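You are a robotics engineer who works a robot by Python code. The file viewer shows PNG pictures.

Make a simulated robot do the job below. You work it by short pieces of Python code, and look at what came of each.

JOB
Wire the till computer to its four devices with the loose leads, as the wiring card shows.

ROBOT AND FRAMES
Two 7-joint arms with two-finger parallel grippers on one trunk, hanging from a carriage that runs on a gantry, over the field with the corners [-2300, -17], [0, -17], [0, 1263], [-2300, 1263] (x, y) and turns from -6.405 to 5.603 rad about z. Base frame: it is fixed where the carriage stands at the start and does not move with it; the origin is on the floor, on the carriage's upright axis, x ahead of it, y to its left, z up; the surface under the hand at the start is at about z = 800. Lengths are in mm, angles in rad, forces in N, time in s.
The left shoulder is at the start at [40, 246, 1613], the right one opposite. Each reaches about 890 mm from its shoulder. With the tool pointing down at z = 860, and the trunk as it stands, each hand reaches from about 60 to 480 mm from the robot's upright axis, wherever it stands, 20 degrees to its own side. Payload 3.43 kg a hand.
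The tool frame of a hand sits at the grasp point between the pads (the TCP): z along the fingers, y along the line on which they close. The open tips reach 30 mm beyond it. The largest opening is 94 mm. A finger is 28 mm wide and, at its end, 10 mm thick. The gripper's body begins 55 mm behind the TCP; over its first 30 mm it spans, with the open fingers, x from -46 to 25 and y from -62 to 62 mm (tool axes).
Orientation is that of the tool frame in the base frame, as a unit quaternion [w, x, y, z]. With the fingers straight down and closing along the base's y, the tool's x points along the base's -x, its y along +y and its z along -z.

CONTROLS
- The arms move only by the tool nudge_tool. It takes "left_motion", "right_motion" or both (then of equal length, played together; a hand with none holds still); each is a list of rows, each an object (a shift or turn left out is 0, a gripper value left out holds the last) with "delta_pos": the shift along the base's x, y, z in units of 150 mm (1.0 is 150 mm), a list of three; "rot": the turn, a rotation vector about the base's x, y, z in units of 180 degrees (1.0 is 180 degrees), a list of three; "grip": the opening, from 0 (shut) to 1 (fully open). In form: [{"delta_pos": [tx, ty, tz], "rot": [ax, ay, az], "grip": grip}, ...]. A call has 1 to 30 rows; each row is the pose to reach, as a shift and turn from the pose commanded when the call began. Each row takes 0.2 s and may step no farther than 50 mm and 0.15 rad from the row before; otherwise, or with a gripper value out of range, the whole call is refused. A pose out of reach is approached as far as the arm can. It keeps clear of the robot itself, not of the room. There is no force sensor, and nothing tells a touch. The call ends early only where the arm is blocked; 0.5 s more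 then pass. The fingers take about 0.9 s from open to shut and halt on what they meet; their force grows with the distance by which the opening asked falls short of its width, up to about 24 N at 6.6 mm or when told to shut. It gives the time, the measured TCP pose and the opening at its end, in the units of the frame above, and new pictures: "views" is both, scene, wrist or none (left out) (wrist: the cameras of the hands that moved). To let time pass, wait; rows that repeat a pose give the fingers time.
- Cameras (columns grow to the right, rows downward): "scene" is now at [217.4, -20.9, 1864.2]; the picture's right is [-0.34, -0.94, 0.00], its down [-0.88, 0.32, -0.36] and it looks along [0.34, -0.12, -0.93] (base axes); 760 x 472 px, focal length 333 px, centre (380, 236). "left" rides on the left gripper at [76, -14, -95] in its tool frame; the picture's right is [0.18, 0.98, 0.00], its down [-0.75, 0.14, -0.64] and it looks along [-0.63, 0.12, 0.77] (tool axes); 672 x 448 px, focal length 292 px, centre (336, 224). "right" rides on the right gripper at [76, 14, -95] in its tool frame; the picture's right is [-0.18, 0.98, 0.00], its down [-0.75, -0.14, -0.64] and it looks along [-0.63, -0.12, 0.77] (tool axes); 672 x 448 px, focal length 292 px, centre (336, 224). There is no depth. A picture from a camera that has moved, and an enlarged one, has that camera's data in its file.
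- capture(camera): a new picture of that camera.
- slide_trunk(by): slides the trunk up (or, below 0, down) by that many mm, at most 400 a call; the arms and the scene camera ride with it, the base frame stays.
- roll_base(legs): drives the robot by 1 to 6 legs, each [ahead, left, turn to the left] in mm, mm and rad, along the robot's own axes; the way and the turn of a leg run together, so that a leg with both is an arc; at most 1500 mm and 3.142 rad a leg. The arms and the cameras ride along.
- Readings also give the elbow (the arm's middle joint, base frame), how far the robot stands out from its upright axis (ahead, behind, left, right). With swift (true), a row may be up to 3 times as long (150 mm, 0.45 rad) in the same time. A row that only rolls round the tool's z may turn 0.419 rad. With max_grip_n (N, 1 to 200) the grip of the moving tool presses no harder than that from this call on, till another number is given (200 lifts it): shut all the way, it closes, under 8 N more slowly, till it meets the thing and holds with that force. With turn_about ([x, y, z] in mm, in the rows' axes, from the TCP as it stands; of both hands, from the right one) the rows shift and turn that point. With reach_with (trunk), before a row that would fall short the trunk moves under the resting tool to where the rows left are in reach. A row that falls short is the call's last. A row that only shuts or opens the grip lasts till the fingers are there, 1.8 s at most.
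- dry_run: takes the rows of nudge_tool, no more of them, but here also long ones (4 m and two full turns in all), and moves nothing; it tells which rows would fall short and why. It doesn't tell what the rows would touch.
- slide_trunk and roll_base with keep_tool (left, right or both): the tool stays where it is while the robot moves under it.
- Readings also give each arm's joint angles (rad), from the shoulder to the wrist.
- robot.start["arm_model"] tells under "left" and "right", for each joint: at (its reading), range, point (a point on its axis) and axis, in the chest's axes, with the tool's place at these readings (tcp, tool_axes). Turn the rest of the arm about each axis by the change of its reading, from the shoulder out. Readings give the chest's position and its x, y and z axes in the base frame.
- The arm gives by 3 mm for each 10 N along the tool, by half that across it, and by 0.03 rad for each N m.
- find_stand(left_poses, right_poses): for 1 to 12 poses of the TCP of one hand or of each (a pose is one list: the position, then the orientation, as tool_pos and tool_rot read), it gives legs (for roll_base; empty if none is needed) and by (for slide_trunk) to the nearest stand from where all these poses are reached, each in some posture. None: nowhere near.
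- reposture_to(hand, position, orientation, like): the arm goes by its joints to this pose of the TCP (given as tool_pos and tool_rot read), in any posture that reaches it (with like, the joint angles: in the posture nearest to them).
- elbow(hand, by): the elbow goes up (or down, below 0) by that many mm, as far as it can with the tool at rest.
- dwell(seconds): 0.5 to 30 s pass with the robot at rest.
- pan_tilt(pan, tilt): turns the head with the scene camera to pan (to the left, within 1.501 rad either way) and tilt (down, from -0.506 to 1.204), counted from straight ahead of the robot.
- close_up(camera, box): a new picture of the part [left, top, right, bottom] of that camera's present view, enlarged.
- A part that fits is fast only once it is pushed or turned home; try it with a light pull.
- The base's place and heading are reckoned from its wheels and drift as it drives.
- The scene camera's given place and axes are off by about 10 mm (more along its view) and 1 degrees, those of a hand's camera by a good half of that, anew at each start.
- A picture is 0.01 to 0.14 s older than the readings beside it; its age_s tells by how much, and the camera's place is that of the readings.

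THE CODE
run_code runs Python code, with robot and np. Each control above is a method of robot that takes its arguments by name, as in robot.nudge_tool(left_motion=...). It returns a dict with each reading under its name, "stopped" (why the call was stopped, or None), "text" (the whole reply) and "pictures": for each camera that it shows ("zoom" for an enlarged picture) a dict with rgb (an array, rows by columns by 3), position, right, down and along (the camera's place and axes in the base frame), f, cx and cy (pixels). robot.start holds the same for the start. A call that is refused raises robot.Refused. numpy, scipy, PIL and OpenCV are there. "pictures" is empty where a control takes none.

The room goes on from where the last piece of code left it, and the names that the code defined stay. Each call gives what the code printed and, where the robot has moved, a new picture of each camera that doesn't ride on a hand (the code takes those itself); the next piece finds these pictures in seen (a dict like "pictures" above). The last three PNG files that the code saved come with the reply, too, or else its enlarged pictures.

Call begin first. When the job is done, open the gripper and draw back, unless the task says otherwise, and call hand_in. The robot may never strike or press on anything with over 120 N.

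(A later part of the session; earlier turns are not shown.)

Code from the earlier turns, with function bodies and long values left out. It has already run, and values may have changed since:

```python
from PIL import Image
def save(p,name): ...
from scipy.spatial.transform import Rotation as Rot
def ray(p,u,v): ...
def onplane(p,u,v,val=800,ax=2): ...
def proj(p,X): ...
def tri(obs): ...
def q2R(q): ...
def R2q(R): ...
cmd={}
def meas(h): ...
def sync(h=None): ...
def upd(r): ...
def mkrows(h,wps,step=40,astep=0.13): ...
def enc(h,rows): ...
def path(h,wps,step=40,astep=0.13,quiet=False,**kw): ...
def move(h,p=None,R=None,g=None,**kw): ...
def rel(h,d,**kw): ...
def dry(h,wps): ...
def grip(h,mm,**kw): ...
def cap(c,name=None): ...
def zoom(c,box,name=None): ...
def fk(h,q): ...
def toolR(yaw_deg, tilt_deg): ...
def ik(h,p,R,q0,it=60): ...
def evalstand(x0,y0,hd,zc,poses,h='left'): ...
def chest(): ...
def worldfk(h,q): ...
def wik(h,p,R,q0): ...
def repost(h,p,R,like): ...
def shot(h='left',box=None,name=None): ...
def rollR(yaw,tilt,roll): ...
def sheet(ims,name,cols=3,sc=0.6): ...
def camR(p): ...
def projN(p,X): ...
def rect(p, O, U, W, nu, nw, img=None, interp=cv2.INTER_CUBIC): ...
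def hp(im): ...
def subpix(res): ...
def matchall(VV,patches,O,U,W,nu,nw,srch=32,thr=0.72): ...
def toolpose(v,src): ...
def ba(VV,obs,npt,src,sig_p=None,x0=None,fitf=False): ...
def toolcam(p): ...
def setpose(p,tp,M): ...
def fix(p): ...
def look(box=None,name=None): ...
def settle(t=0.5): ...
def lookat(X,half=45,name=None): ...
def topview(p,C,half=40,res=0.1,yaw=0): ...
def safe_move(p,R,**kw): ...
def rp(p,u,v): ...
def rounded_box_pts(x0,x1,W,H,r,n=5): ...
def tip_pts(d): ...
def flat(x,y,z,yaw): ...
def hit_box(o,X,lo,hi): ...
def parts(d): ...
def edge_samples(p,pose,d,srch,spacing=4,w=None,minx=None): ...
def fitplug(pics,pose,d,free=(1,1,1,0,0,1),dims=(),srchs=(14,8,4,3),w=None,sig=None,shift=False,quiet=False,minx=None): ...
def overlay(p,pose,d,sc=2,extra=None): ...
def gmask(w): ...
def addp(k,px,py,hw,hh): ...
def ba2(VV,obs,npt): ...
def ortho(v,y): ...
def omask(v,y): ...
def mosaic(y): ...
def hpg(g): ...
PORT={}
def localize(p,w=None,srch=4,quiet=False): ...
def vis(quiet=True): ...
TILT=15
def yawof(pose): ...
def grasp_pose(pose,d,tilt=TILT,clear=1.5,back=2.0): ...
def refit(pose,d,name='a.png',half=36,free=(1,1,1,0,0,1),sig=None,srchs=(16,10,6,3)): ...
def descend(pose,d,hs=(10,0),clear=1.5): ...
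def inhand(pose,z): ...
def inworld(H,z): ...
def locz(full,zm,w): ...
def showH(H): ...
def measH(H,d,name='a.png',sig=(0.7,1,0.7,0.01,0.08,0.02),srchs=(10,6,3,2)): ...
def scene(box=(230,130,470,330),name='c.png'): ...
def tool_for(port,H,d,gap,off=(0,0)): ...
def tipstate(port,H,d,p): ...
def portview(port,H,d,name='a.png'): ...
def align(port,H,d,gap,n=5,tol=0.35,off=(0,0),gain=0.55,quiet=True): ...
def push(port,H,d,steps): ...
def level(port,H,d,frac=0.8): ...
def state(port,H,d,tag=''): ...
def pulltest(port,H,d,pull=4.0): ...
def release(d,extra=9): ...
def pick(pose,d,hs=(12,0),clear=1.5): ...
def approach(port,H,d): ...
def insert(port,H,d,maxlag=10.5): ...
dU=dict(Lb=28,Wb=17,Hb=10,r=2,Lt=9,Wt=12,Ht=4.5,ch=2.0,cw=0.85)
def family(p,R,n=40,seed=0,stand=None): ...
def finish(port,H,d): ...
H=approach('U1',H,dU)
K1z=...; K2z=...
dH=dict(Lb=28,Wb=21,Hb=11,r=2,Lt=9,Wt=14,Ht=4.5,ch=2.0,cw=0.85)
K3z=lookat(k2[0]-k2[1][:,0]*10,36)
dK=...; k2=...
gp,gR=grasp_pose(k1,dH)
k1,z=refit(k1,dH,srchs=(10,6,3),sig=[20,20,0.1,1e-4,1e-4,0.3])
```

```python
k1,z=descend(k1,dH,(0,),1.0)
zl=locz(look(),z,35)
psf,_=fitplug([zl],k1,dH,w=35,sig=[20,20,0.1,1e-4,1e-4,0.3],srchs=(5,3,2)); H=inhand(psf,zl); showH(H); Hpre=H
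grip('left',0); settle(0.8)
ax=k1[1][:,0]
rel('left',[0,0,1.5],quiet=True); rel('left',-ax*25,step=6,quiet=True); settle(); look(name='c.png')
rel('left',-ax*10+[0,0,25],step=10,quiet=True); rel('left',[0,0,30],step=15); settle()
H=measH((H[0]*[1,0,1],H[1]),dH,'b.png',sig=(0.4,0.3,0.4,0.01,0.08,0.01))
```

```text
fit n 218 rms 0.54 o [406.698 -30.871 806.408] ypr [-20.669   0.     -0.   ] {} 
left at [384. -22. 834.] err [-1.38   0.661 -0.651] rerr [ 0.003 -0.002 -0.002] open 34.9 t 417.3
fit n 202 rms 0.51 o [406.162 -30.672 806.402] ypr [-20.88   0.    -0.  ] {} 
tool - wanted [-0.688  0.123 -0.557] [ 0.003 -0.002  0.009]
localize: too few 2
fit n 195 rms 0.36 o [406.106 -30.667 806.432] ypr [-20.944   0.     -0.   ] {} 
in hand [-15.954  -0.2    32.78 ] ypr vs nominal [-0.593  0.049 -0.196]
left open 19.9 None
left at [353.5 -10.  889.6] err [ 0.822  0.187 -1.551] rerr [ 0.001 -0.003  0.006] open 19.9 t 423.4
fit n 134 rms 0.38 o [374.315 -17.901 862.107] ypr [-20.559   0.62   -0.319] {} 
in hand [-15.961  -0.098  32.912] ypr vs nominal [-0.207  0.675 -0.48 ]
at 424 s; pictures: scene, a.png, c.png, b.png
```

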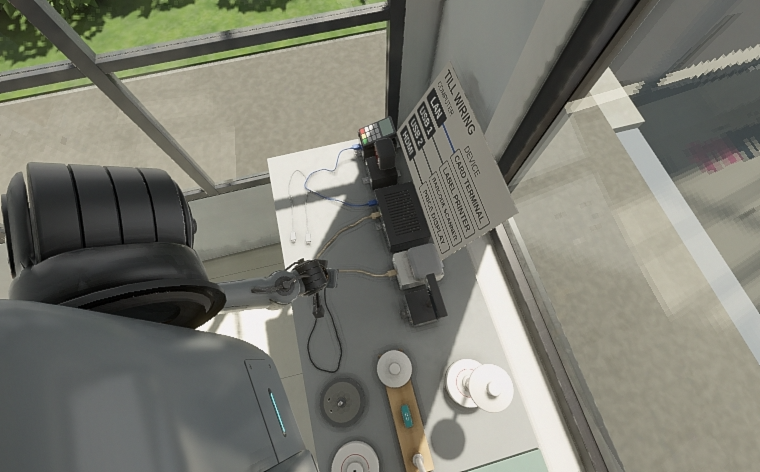

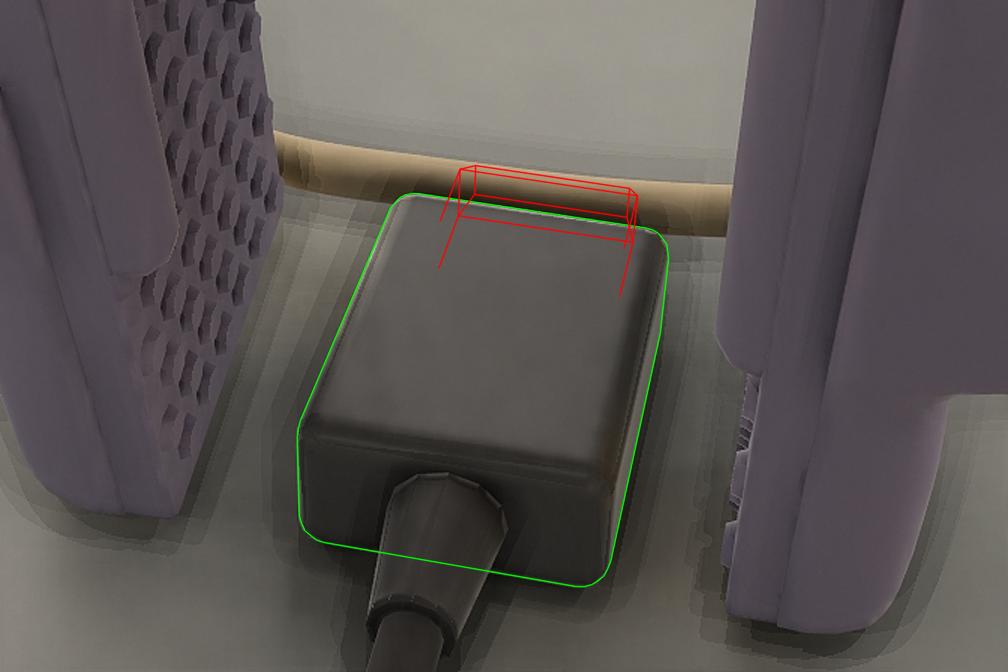

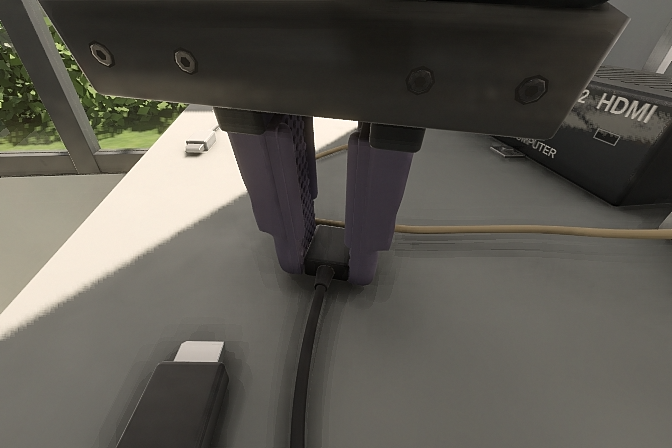

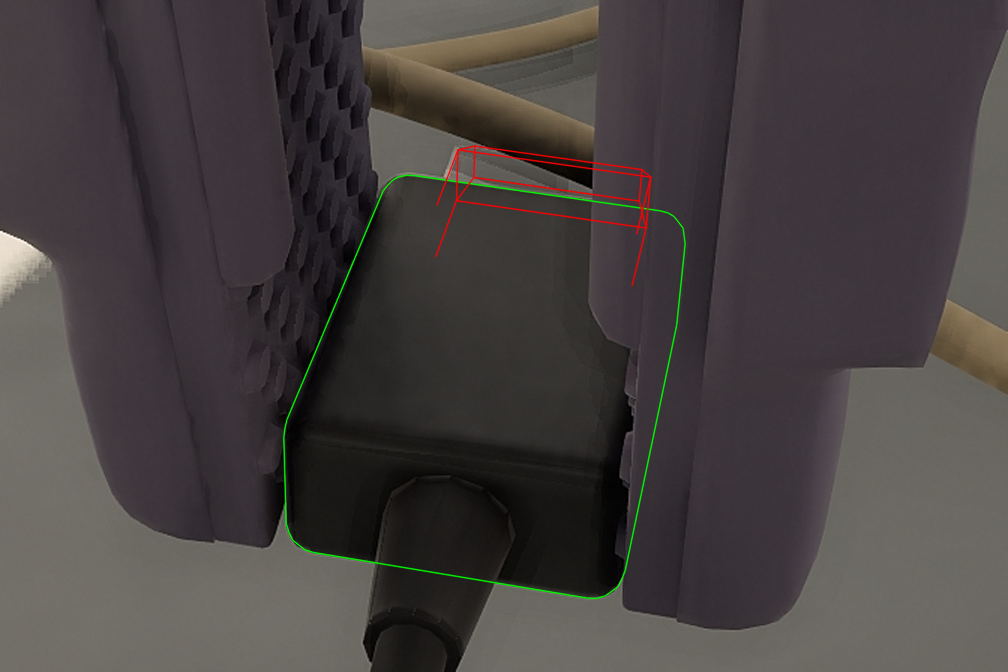

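```python
look(name='a.png')
safe_move(cmd['left'][0]+[0,0,-8],toolR(-21,-35),step=15,astep=0.1); settle(); look(name='b.png')
rel('left',-ax*25,step=10); settle(); look(name='c.png');
```

```text
left at [352.4  -9.3 884.1] err [-0.278  0.887  0.949] rerr [ 0.005 -0.004 -0.002] open 19.9 t 426.2
   q [-0.028, -0.124, 1.15, 1.133, -1.22, -1.696, 1.101] elbow [231.1, 78.1, 1229.5]
left at [329.6  -0.2 882.7] err [ 0.28   1.076 -0.451] rerr [ 0.007 -0.007 -0.003] open 19.9 t 427.6
at 428 s; pictures: scene, a.png, b.png, c.png
```

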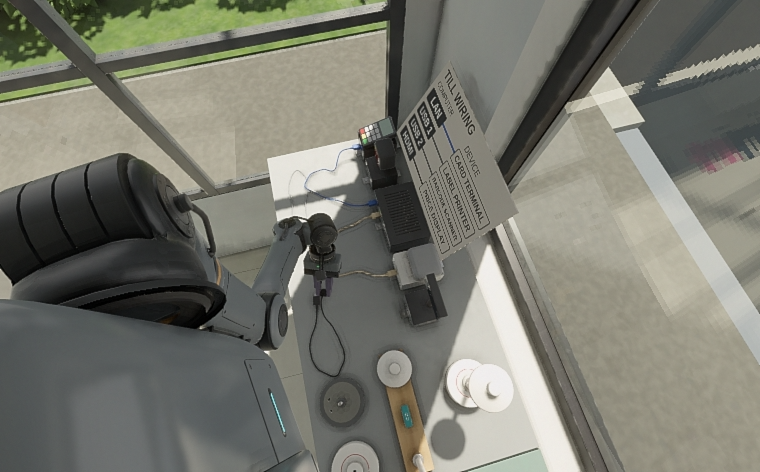

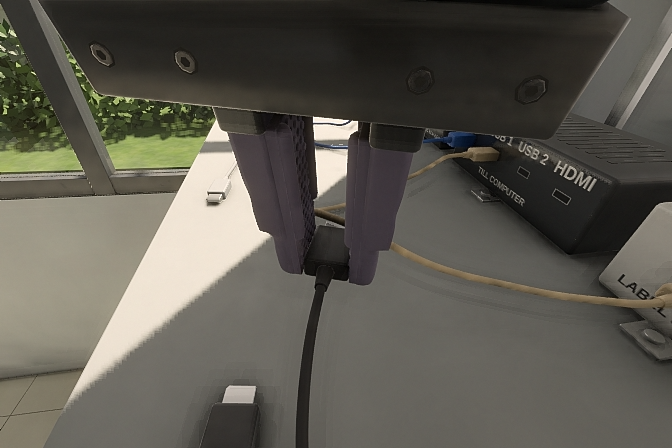

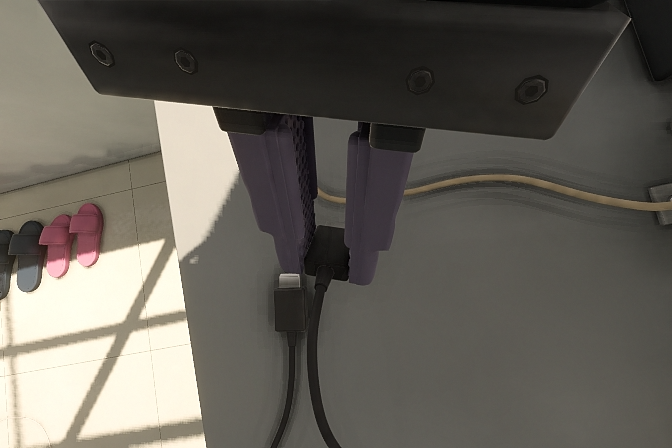

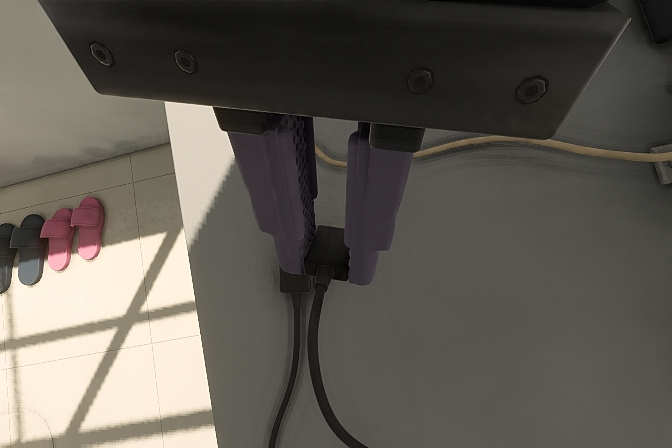

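```python
ok=safe_move([335,-25,900],toolR(-21,15),step=15,astep=0.1)
ok=ok and safe_move([270,-70,970],toolR(-50,15),step=25,astep=0.1)
ok=ok and safe_move([204,-90,960],toolR(-90,15),step=25,astep=0.1)
settle(); scene((250,180,490,410),'a.png'); look(name='b.png');
```

```text
left at [335.8 -25.1 898.5] err [ 0.8 -0.1 -1.5] rerr [ 0.001 -0.003  0.002] open 19.9 t 430.3
   q [-0.686, 0.279, -0.22, 1.742, 0.318, -0.932, 1.08] elbow [287.0, 279.8, 1297.4]
left at [270.4 -69.6 968.5] err [ 0.4  0.4 -1.5] rerr [ 0.005  0.    -0.004] open 19.9 t 431.9
   q [-0.641, 0.478, -0.501, 1.984, 0.431, -1.066, 0.771] elbow [350.5, 271.9, 1305.4]
left at [203.5 -88.7 959.6] err [-0.5  1.3 -0.4] rerr [ 0.004 -0.003  0.   ] open 19.9 t 433.8
   q [-0.496, 0.574, -0.682, 1.95, 0.164, -1.004, 0.51] elbow [378.7, 232.2, 1296.5]
at 434 s; pictures: scene, a.png, b.png
```

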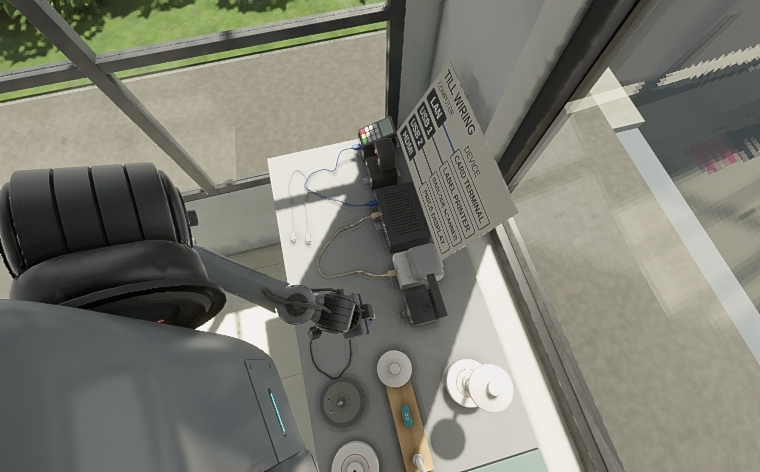

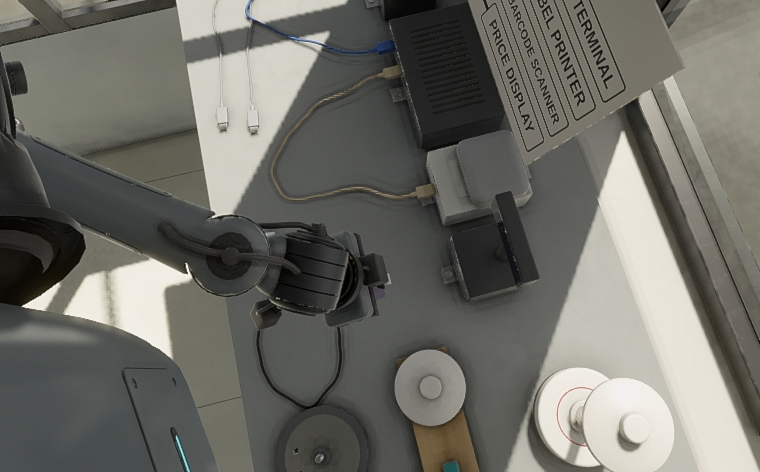

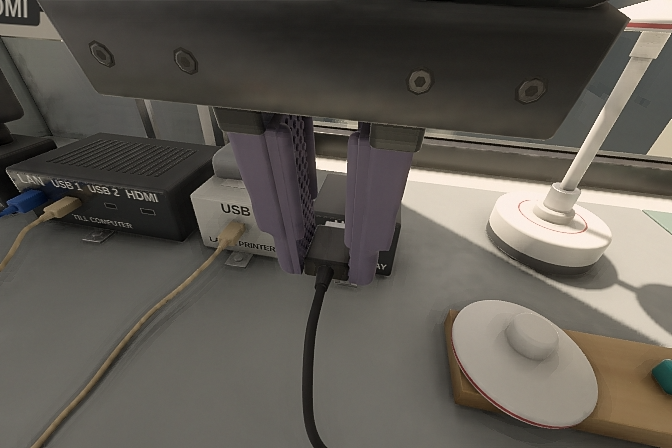

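```python
def approach(port,H,d,sig=(0.3,0.2,0.3,0.005,0.03,0.005)):
    tp,R=tool_for(port,H,d,20)
    assert safe_move(tp+[0,25,20],R,step=25,astep=0.1); settle(); H=measH(H,d,'a.png',sig=sig,srchs=(6,3,2))
    tp,R=tool_for(port,H,d,20); assert safe_move(tp,R,step=15); settle()
    align(port,H,d,12,n=1); align(port,H,d,3,n=3,tol=0.5); portview(port,H,d,'b.png'); return H
H=approach('dHDMI',H,dH); vis(False); scene((250,180,490,410));
```

```text
left at [ 205.3 -140.8  889. ] err [1.072 0.14  0.62 ] rerr [-0.    -0.001 -0.001] open 19.9 t 435.7
   q [-0.328, 0.421, -0.672, 1.62, 0.086, -0.873, 0.503] elbow [344.2, 185.9, 1259.0]
fit n 130 rms 0.44 o [ 205.147 -164.695  861.038] ypr [-89.927   0.433   0.147] {} 
in hand [-15.882  -0.137  32.862] ypr vs nominal [-0.144  1.102 -0.441]
left at [ 204.1 -165.7  867.2] err [-0.214  0.127 -0.974] rerr [ 0.    -0.     0.001] open 19.9 t 437.1
   q [-0.257, 0.363, -0.667, 1.494, 0.056, -0.827, 0.499] elbow [328.9, 159.7, 1252.8]
 tip x,gap,z [ 0.224 20.767 -0.138] ypr [0.142 0.005 0.053] loc
 tip x,gap,z [ 0.619 12.339 -0.774] ypr [ 0.157 -0.003  0.057] loc
 tip x,gap,z [ 0.615 12.347 -0.77 ] ypr [ 0.154 -0.003  0.055] loc
 tip x,gap,z [-0.032  4.888 -0.504] ypr [0.163 0.017 0.04 ] loc
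 tip x,gap,z [-0.527  3.713  0.03 ] ypr [0.142 0.016 0.058] loc
 tip x,gap,z [ 0.506  3.286 -0.058] ypr [0.168 0.016 0.051] loc
loc n 5 med px 0.01 shift [ 0.855 -0.436 -0.905] [0.427 0.46  0.92 ] sd [0.126 0.228 0.158]
at 443 s; pictures: scene, a.png, b.png, c.png
```

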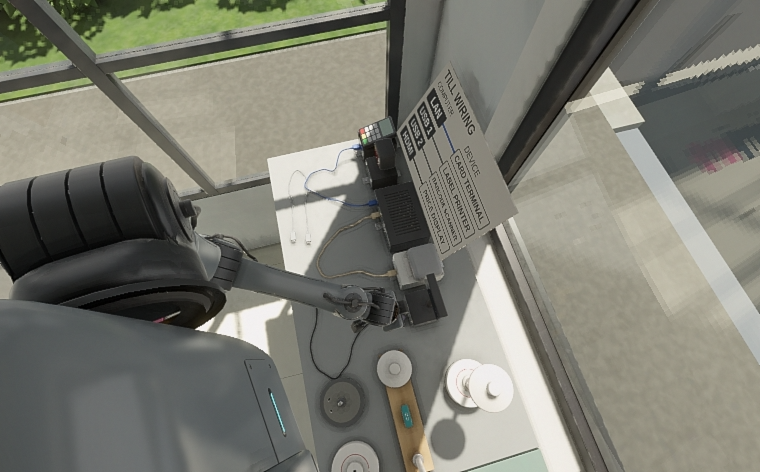

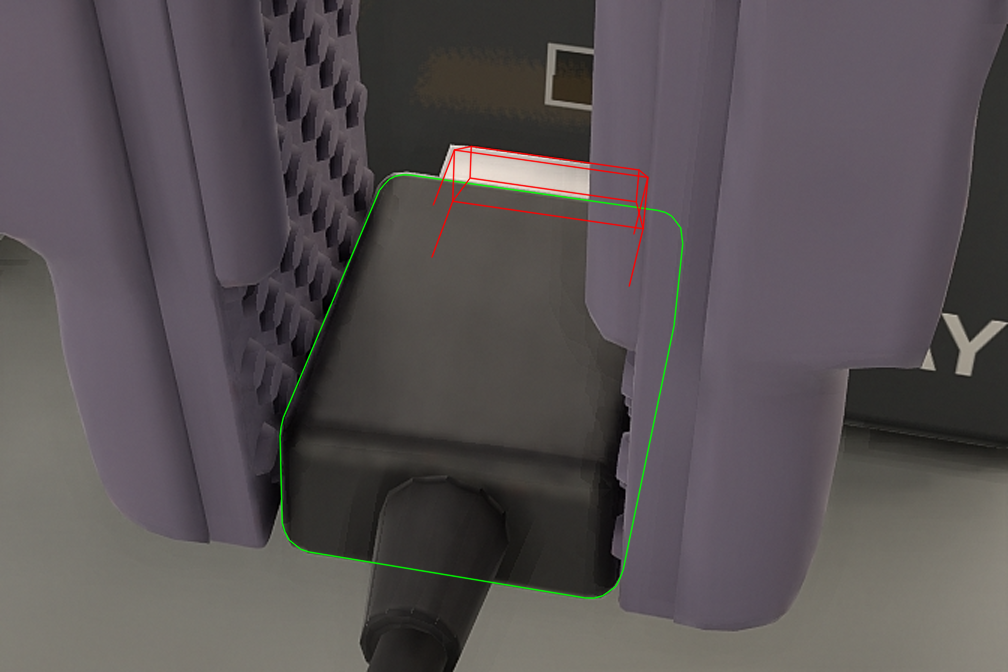

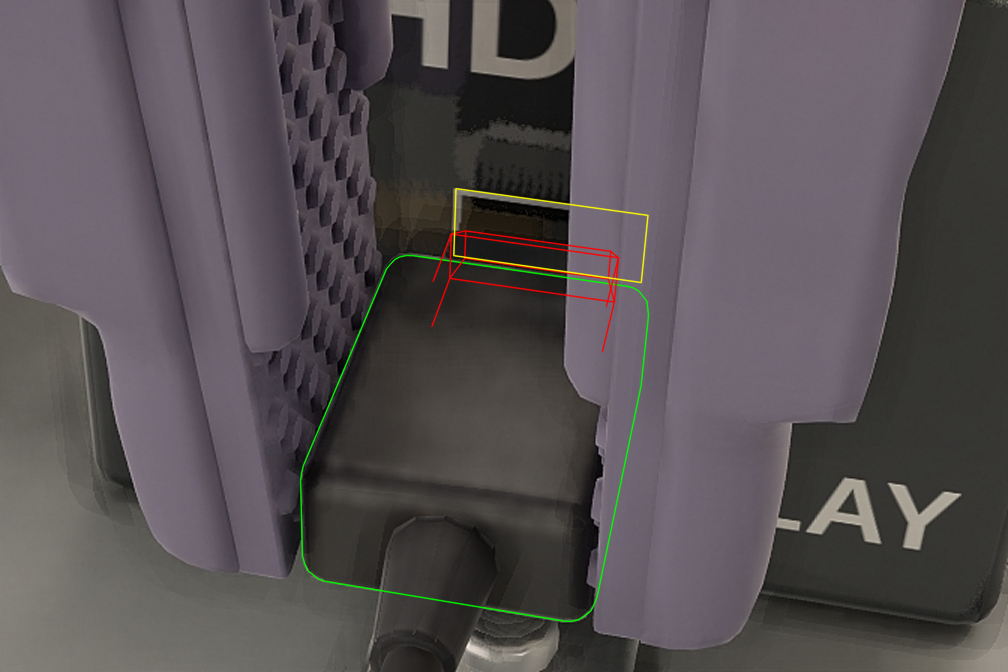

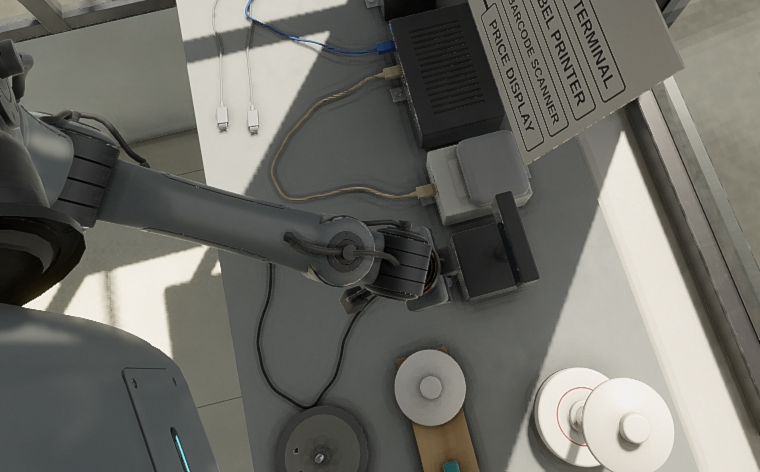

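```python
H=(H[0]+[0,0.22,-0.1],H[1]); align('dHDMI',H,dH,3,n=2,tol=0.45,gain=0.7)
ok=insert('dHDMI',H,dH); H_=measH(H,dH); print(tipstate('dHDMI',H_,dH,vis()))
```

```text
tip x,gap,z [0.727 3.312 0.041] ypr [0.169 0.016 0.051] loc
 tip x,gap,z [0.723 3.345 0.038] ypr [0.165 0.019 0.05 ] loc
 tip x,gap,z [-0.587  2.63   0.011] ypr [0.157 0.015 0.042] loc
start tip [-0.587  2.635  0.011] ypr [0.155 0.014 0.043] lag [ 0.252  0.804 -0.785]
push 3.6 tip [-0.065 -0.626 -0.484] ypr [0.162 0.126 0.067] lag [ 0.465  1.125 -1.208]
push 2.5 tip [-0.245 -2.099 -0.489] ypr [0.159 0.385 0.075] lag [ 0.283  2.029 -1.064]
push 2.5 tip [-0.241 -2.404 -0.469] ypr [0.126 0.476 0.068] lag [ 0.31   4.181 -0.991]
push 2.5 tip [-0.009 -3.665 -0.516] ypr [0.101 0.432 0.07 ] lag [ 0.556  5.441 -1.063]
push 2.5 tip [-0.052 -4.512 -0.56 ] ypr [0.062 0.609 0.135] lag [ 0.503  7.009 -1.006]
push 2.5 tip [ 0.021 -5.149 -0.524] ypr [0.092 0.754 0.13 ] lag [ 0.563  8.803 -0.886]
push 2.5 tip [ 0.041 -9.247 -0.551] ypr [0.052 0.829 0.157] lag [ 0.593  7.169 -0.87 ]
HOME
fit n 112 rms 0.38 o [ 203.34  -219.749  840.686] ypr [-90.345  -0.415   0.072] {} 
in hand [-15.954  -0.233  32.554] ypr vs nominal [-0.462 -0.074 -0.506]
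(array([-0.33 , -9.266, -0.149]), array([-0.277, -0.342,  0.092]))
at 452 s; pictures: scene, a.png
```

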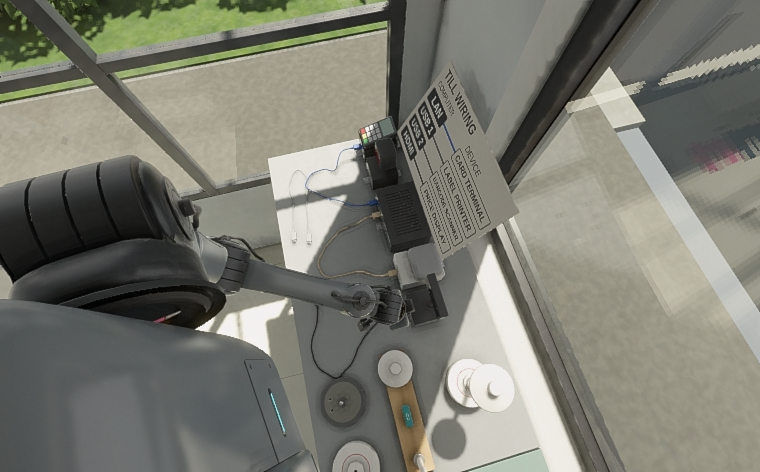

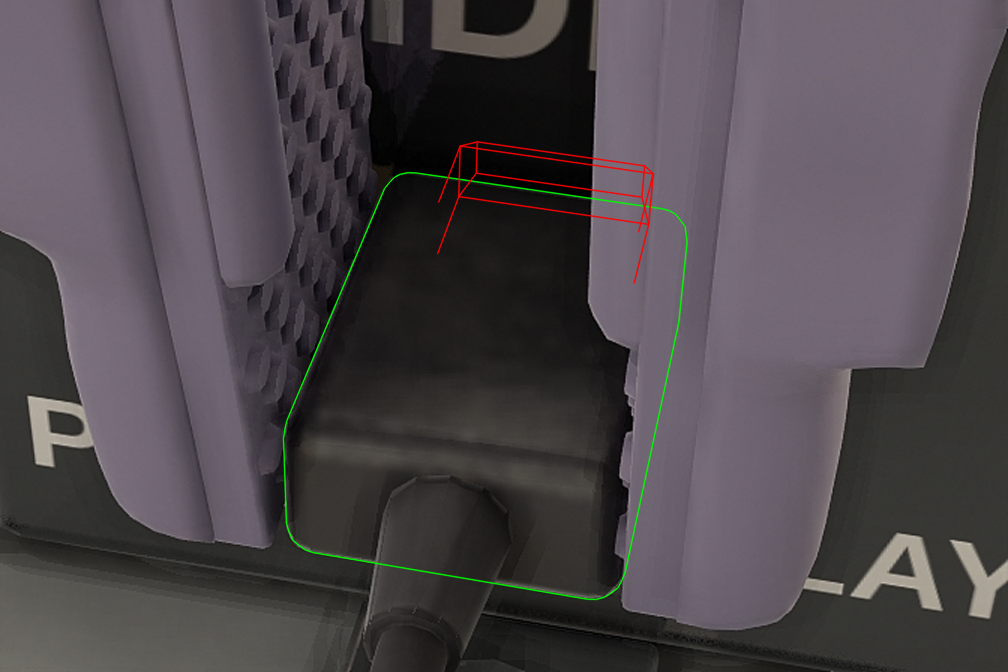

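```python
if finish('dHDMI',H,dH):
    grip('left',35); k2=flat(322.4,34.8,806.4,-8.7); gp,gR=grasp_pose(k2,dH)
    safe_move([260,-50,925],toolR(-50,15)); safe_move(gp+[0,0,40],gR); settle()
    k2,z=refit(k2,dH,srchs=(20,12,6,3),sig=[20,20,0.3,1e-4,1e-4,0.3]); look(name='b.png');
```

```text
in tip [ 0.042 -9.245 -0.546] ypr [0.051 0.83  0.154] lag [ 0.596  7.171 -0.864]
more tip [ 0.023 -9.236 -0.523] ypr [0.005 0.981 0.152] lag [ 0.604  8.608 -0.754]
home tip [ 0.021 -9.231 -0.522] ypr [0.004 0.981 0.152] lag [ 0.603  8.613 -0.754]
eased tip [ 0.016 -9.183 -0.371] ypr [0.035 0.24  0.073] lag [ 0.618  0.902 -1.03 ]
pulled tip [ 0.07  -9.145 -0.355] ypr [ 0.157 -0.105  0.032] lag [ 0.619 -2.898 -1.214]
reseat tip [ 0.045 -9.163 -0.427] ypr [0.137 0.561 0.1  ] lag [ 0.574  4.769 -0.901]
eased tip [ 0.048 -9.147 -0.337] ypr [0.165 0.319 0.068] lag [ 0.576  1.131 -0.949]
left open 30.0 None
left at [ 203.2 -162.   926.5] err [-0.038  0.352 -1.392] rerr [ 0.003 -0.     0.003] open 30.0 t 461.3
left open 35.0 None
left at [261.4 -48.7 924.8] err [ 1.4  1.3 -0.2] rerr [0.001 0.003 0.007] open 35.0 t 464.0
   q [-0.641, 0.431, -0.52, 1.84, 0.419, -0.934, 0.799] elbow [331.9, 271.1, 1299.1]
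left at [297.6  39.9 873.7] err [-1.78   1.578 -1.301] rerr [-0.001  0.     0.006] open 35.0 t 465.7
   q [-0.764, 0.213, -0.278, 1.663, 0.456, -0.819, 1.213] elbow [261.4, 300.1, 1307.5]
fit n 234 rms 0.59 o [321.972  35.276 805.903] ypr [-9.843  0.     0.   ] {}
at 466 s; pictures: scene, a.png, b.png
```

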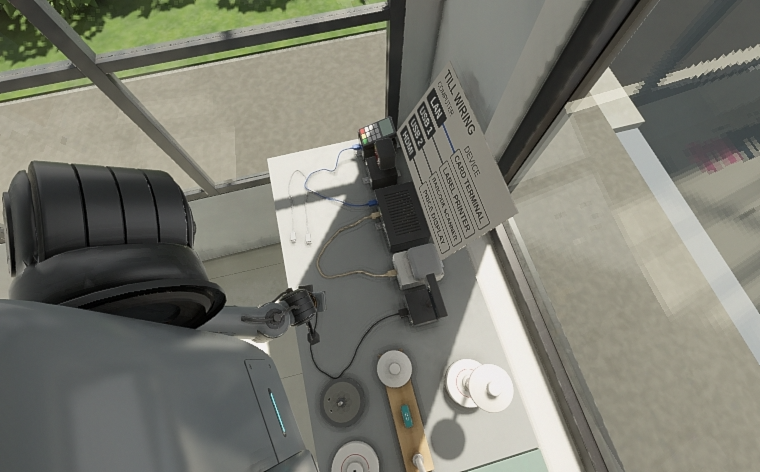

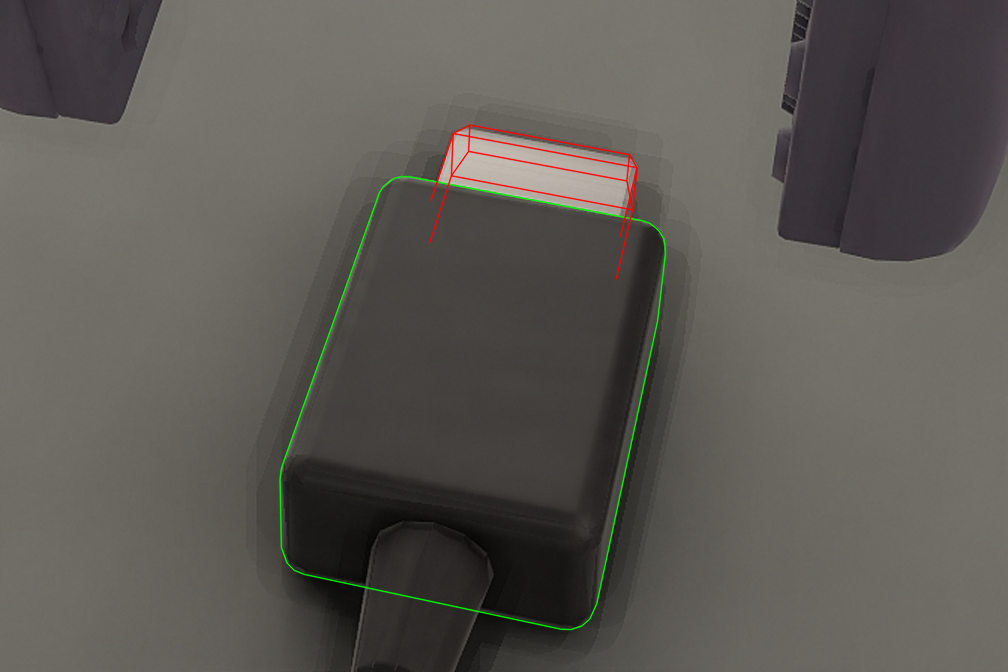

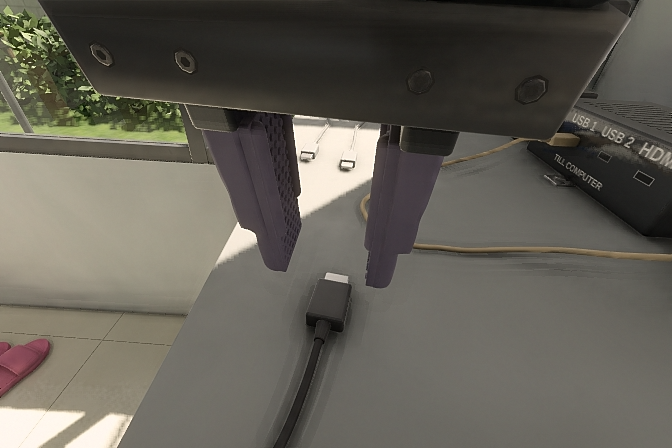

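```python
H=pick(k2,dH,clear=1.0)
if H is not None:
    safe_move([370,-10,950],toolR(-40,TILT),step=25,astep=0.1)
    safe_move([430,-90,935],toolR(-90,TILT),step=25,astep=0.1)
    H=(np.array([H[0][0],0.05,H[0][2]]),H[1])
    H=approach('HDMI',H,dH); scene((250,180,490,410))
```

```text
fit n 201 rms 0.55 o [321.539  35.286 806.376] ypr [-9.838  0.     0.   ] {} 
left at [301.6  39.4 847.1] err [ 1.959  0.87  -0.444] rerr [-0.001 -0.002  0.006] open 35.0 t 467.2
fit n 194 rms 0.61 o [322.31   35.708 806.374] ypr [-9.74  0.    0.  ] {} 
left at [298.4  39.4 834.4] err [-0.386  0.122 -0.309] rerr [-0.001 -0.002  0.006] open 35.0 t 468.4
fit n 190 rms 0.70 o [322.154  35.473 806.376] ypr [-8.994  0.     0.   ] {} 
tool - wanted [-0.931  0.886 -0.119] [-0.001 -0.001 -0.009]
fit n 164 rms 0.54 o [322.372  35.456 806.22 ] ypr [-9.09  0.    0.  ] {} 
in hand [-16.413  -0.472  33.577] ypr vs nominal [0.406 0.049 0.051]
left open 20.0 None
opening 20.0
fit n 138 rms 0.57 o [322.012  35.955 806.3  ] ypr [-8.767  1.211 -0.037] {} 
in hand [-16.025  -0.044  33.337] ypr vs nominal [0.73  1.26  0.012]
left at [298.4  39.1 894.5] err [-0.386 -0.178 -0.209] rerr [-0.001  0.     0.006] open 20.0 t 472.3
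fit n 138 rms 0.49 o [320.816  35.558 866.266] ypr [-8.88   1.393  0.033] {} 
in hand [-15.877  -0.045  33.151] ypr vs nominal [0.625 1.456 0.118]
left at [371.2  -7.9 949.5] err [ 1.2  2.1 -0.5] rerr [ 0.001 -0.001 -0.002] open 20.0 t 474.5
   q [-0.85, 0.485, -0.11, 1.939, 0.019, -0.895, 1.105] elbow [348.3, 314.8, 1347.9]
left at [431.  -91.2 934.2] err [ 1.  -1.2 -0.8] rerr [ 0.002 -0.001  0.003] open 20.0 t 476.8
   q [-0.552, 0.773, -0.154, 1.702, -0.51, -0.592, 0.82] elbow [448.4, 231.8, 1342.8]
left at [ 431.5 -140.6  887.6] err [ 0.921 -0.017 -0.665] rerr [ 0.005 -0.002  0.002] open 20.0 t 477.8
   q [-0.326, 0.665, -0.264, 1.456, -0.475, -0.553, 0.696] elbow [426.3, 180.5, 1299.4]
fit n 123 rms 0.39 o [ 430.349 -165.558  860.747] ypr [-89.927   0.301   0.058] {} 
in hand [-15.919  -0.08   33.224] ypr vs nominal [0.54  1.551 0.066]
left at [ 432.1 -166.4  867.1] err [ 1.451 -0.922 -1.182] rerr [ 0.006 -0.001  0.001] open 20.0 t 479.3
   q [-0.216, 0.611, -0.307, 1.321, -0.464, -0.536, 0.644] elbow [417.8, 152.2, 1285.4]
 tip x,gap,z [ 1.056 19.476 -0.601] ypr [0.123 0.319 0.084] loc
 tip x,gap,z [-0.267 13.906 -0.607] ypr [0.119 0.306 0.082] loc
 tip x,gap,z [-0.267 13.906 -0.608] ypr [0.119 0.305 0.082] loc
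 tip x,gap,z [ 0.114  3.674 -0.306] ypr [0.123 0.302 0.076] loc
at 482 s; pictures: scene, a.png, b.png, c.png
```

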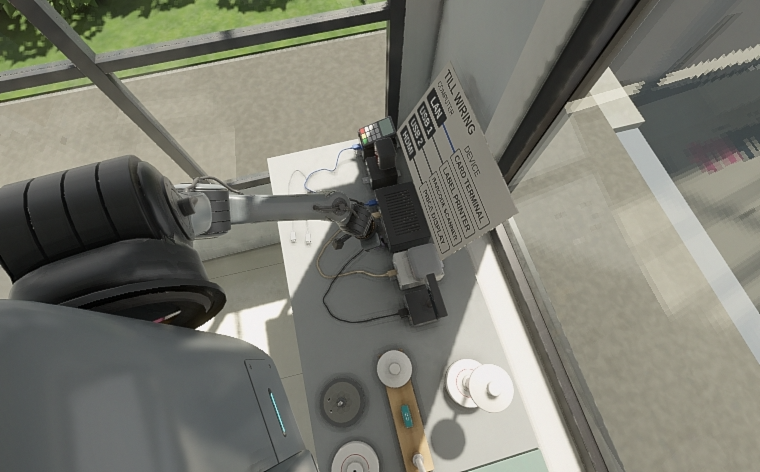

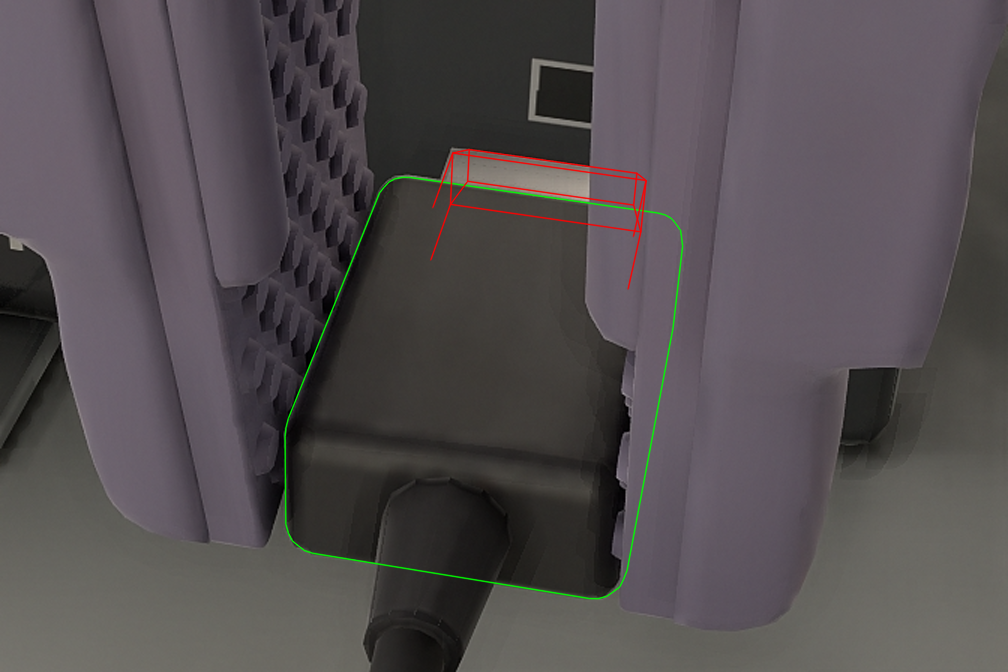

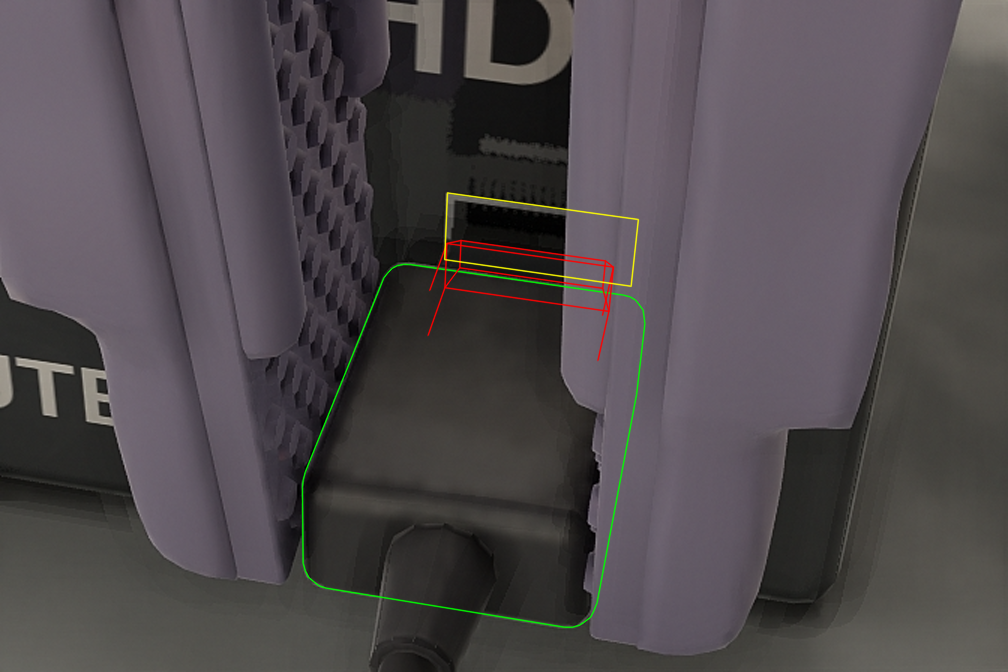

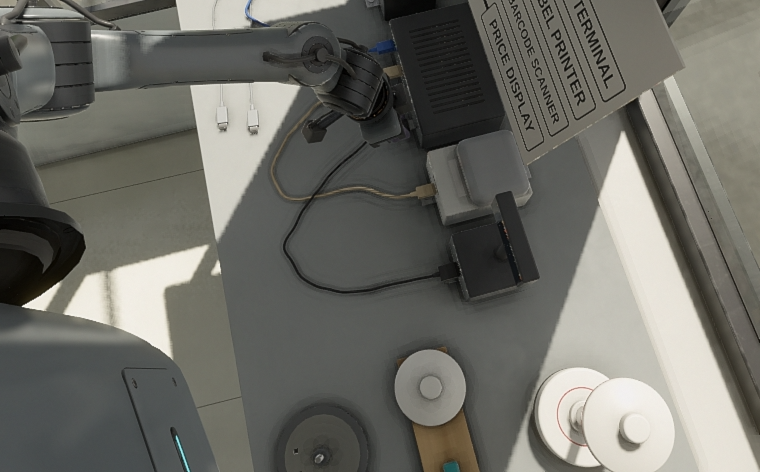

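```python
Mn=toolR(0,TILT).as_matrix().T@Rot.from_euler('y',0.4,degrees=True).as_matrix()
tipH=H[0]+H[1][:,0]*9+[0,0.1,-0.25]; H=(tipH-Mn[:,0]*9,Mn); showH(H)
align('HDMI',H,dH,3,n=3,tol=0.5)
ok=insert('HDMI',H,dH); H_=measH(H,dH); print(tipstate('HDMI',H_,dH,vis()))
```

```text
in hand [-15.869   0.105  33.148] ypr vs nominal [0.  0.4 0. ]
 tip x,gap,z [ 0.214  3.743 -0.066] ypr [-0.418 -0.849  0.021] loc
 tip x,gap,z [0.148 2.834 0.659] ypr [ 0.092 -0.351  0.161] loc
 tip x,gap,z [0.183 2.827 0.669] ypr [ 0.092 -0.356  0.16 ] loc
 tip x,gap,z [0.187 2.839 0.667] ypr [ 0.091 -0.355  0.16 ] loc
start tip [0.187 2.84  0.668] ypr [ 0.092 -0.355  0.16 ] lag [ 0.678 -0.063  0.399]
push 3.8 tip [-0.333 -0.328  0.045] ypr [ 0.032 -0.279  0.095] lag [0.318 0.573 0.155]
push 2.5 tip [ 0.102 -1.327  0.033] ypr [ 0.102 -0.157  0.193] lag [0.665 2.014 0.213]
push 2.5 tip [ 0.051 -2.088  0.044] ypr [0.124 0.015 0.243] lag [0.577 3.67  0.323]
stuck at mouth
fit n 135 rms 0.51 o [ 429.736 -211.949  840.805] ypr [-88.729   1.985   0.442] {} 
in hand [-15.463  -0.12   32.549] ypr vs nominal [1.109 2.406 0.266]
(array([-0.002, -1.529,  0.198]), array([1.241, 2.016, 0.501]))
at 489 s; pictures: scene, a.png
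```

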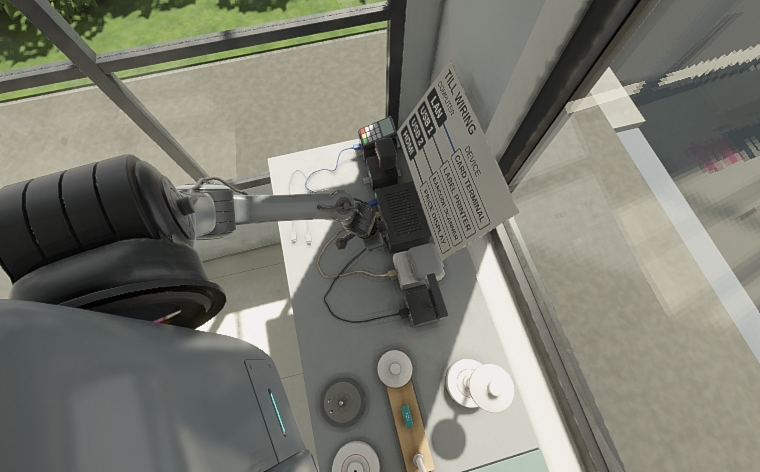

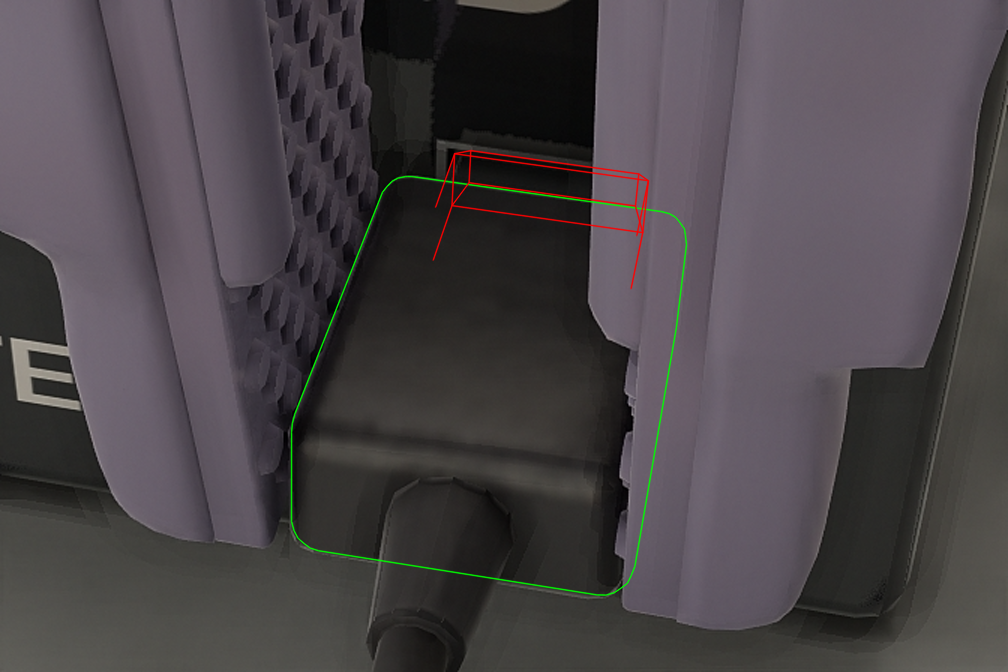

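```python
ok=insert('HDMI',H,dH,maxlag=7); portview('HDMI',H,dH,'a.png')
```

```text
start tip [ 0.05  -2.088  0.044] ypr [0.124 0.015 0.243] lag [0.577 3.67  0.323]
push 2.5 tip [ 0.09  -3.012  0.033] ypr [0.023 0.109 0.164] lag [0.713 5.201 0.367]
push 2.5 tip [ 0.103 -3.573  0.024] ypr [0.025 0.24  0.185] lag [0.715 7.076 0.433]
push 2.5 tip [ 0.159 -4.507 -0.003] ypr [-0.052  0.418  0.135] lag [0.839 8.555 0.509]
push 2.5 tip [ 0.259 -8.449  0.015] ypr [-0.025  0.332  0.156] lag [0.913 7.156 0.477]
push 1.5 tip [ 0.282 -8.504 -0.037] ypr [-0.101  0.399  0.112] lag [1.002 8.568 0.464]
push 1.5 tip [ 0.291 -8.514 -0.055] ypr [-0.097  0.485  0.129] lag [ 0.999 10.016  0.495]
push 1.5 tip [ 0.333 -8.59  -0.318] ypr [-0.043  0.847  0.229] lag [ 0.963 11.262  0.439]
lag limit
at 496 s; pictures: scene, a.png
```

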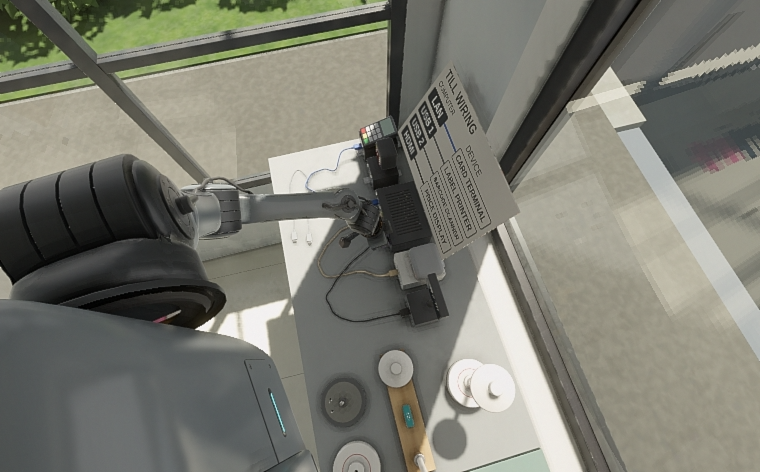

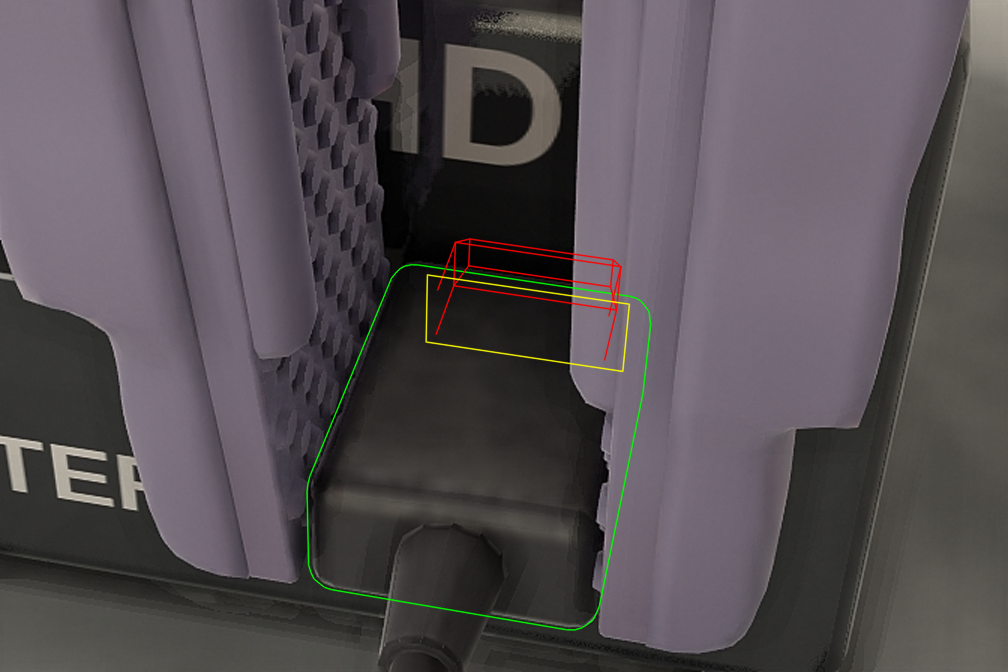

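```python
dpt=pulltest('HDMI',H,dH)
if dpt<-8.2:
    release(dH); grip('left',94)
    safe_move([450,-110,930],toolR(-90,15)); 
    safe_move([470,-150,905],toolR(-90,5)); settle(); Q1=localize(look(name='a.png')); Q1z=setpose(lookat(PORT['HDMI']+[20,15,0],55,'b.png'),*Q1['T'])
    Sx=scene((250,130,490,360))
```

```text
home tip [ 0.333 -8.591 -0.318] ypr [-0.043  0.847  0.229] lag [ 0.963 11.261  0.439]
eased tip [ 0.329 -8.512 -0.17 ] ypr [ 0.114 -0.277  0.263] lag [ 0.851  1.125 -0.06 ]
pulled tip [ 0.313 -8.436 -0.113] ypr [ 0.175 -0.709  0.304] lag [ 0.779 -2.592 -0.254]
reseat tip [ 0.311 -8.444 -0.203] ypr [0.139 0.004 0.277] lag [0.813 5.058 0.07 ]
eased tip [ 0.304 -8.448 -0.147] ypr [ 0.162 -0.337  0.297] lag [ 0.782  1.161 -0.072]
left open 29.9 None
left at [ 430.4 -159.6  927.3] err [ 0.863  2.179 -0.209] rerr [0.002 0.002 0.006] open 29.9 t 504.7
left open 93.4 None
left at [ 450.9 -109.8  930.9] err [0.9 0.2 0.9] rerr [-0.003  0.002  0.003] open 93.4 t 507.4
   q [-0.473, 0.764, -0.15, 1.62, -0.557, -0.562, 0.808] elbow [448.7, 214.1, 1335.9]
left at [ 469.5 -149.1  904.9] err [-0.5  0.9 -0.1] rerr [0.005 0.    0.001] open 93.4 t 508.3
   q [-0.155, 0.688, -0.23, 1.344, -0.815, -0.691, 0.845] elbow [445.9, 136.7, 1300.2]
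loc n 14 med px 0.01 shift [ 0.025 -0.377  0.519] [ 1.182 -0.074  0.543] sd [0.028 0.052 0.06 ]
at 509 s; pictures: scene, a.png, b.png, c.png
```

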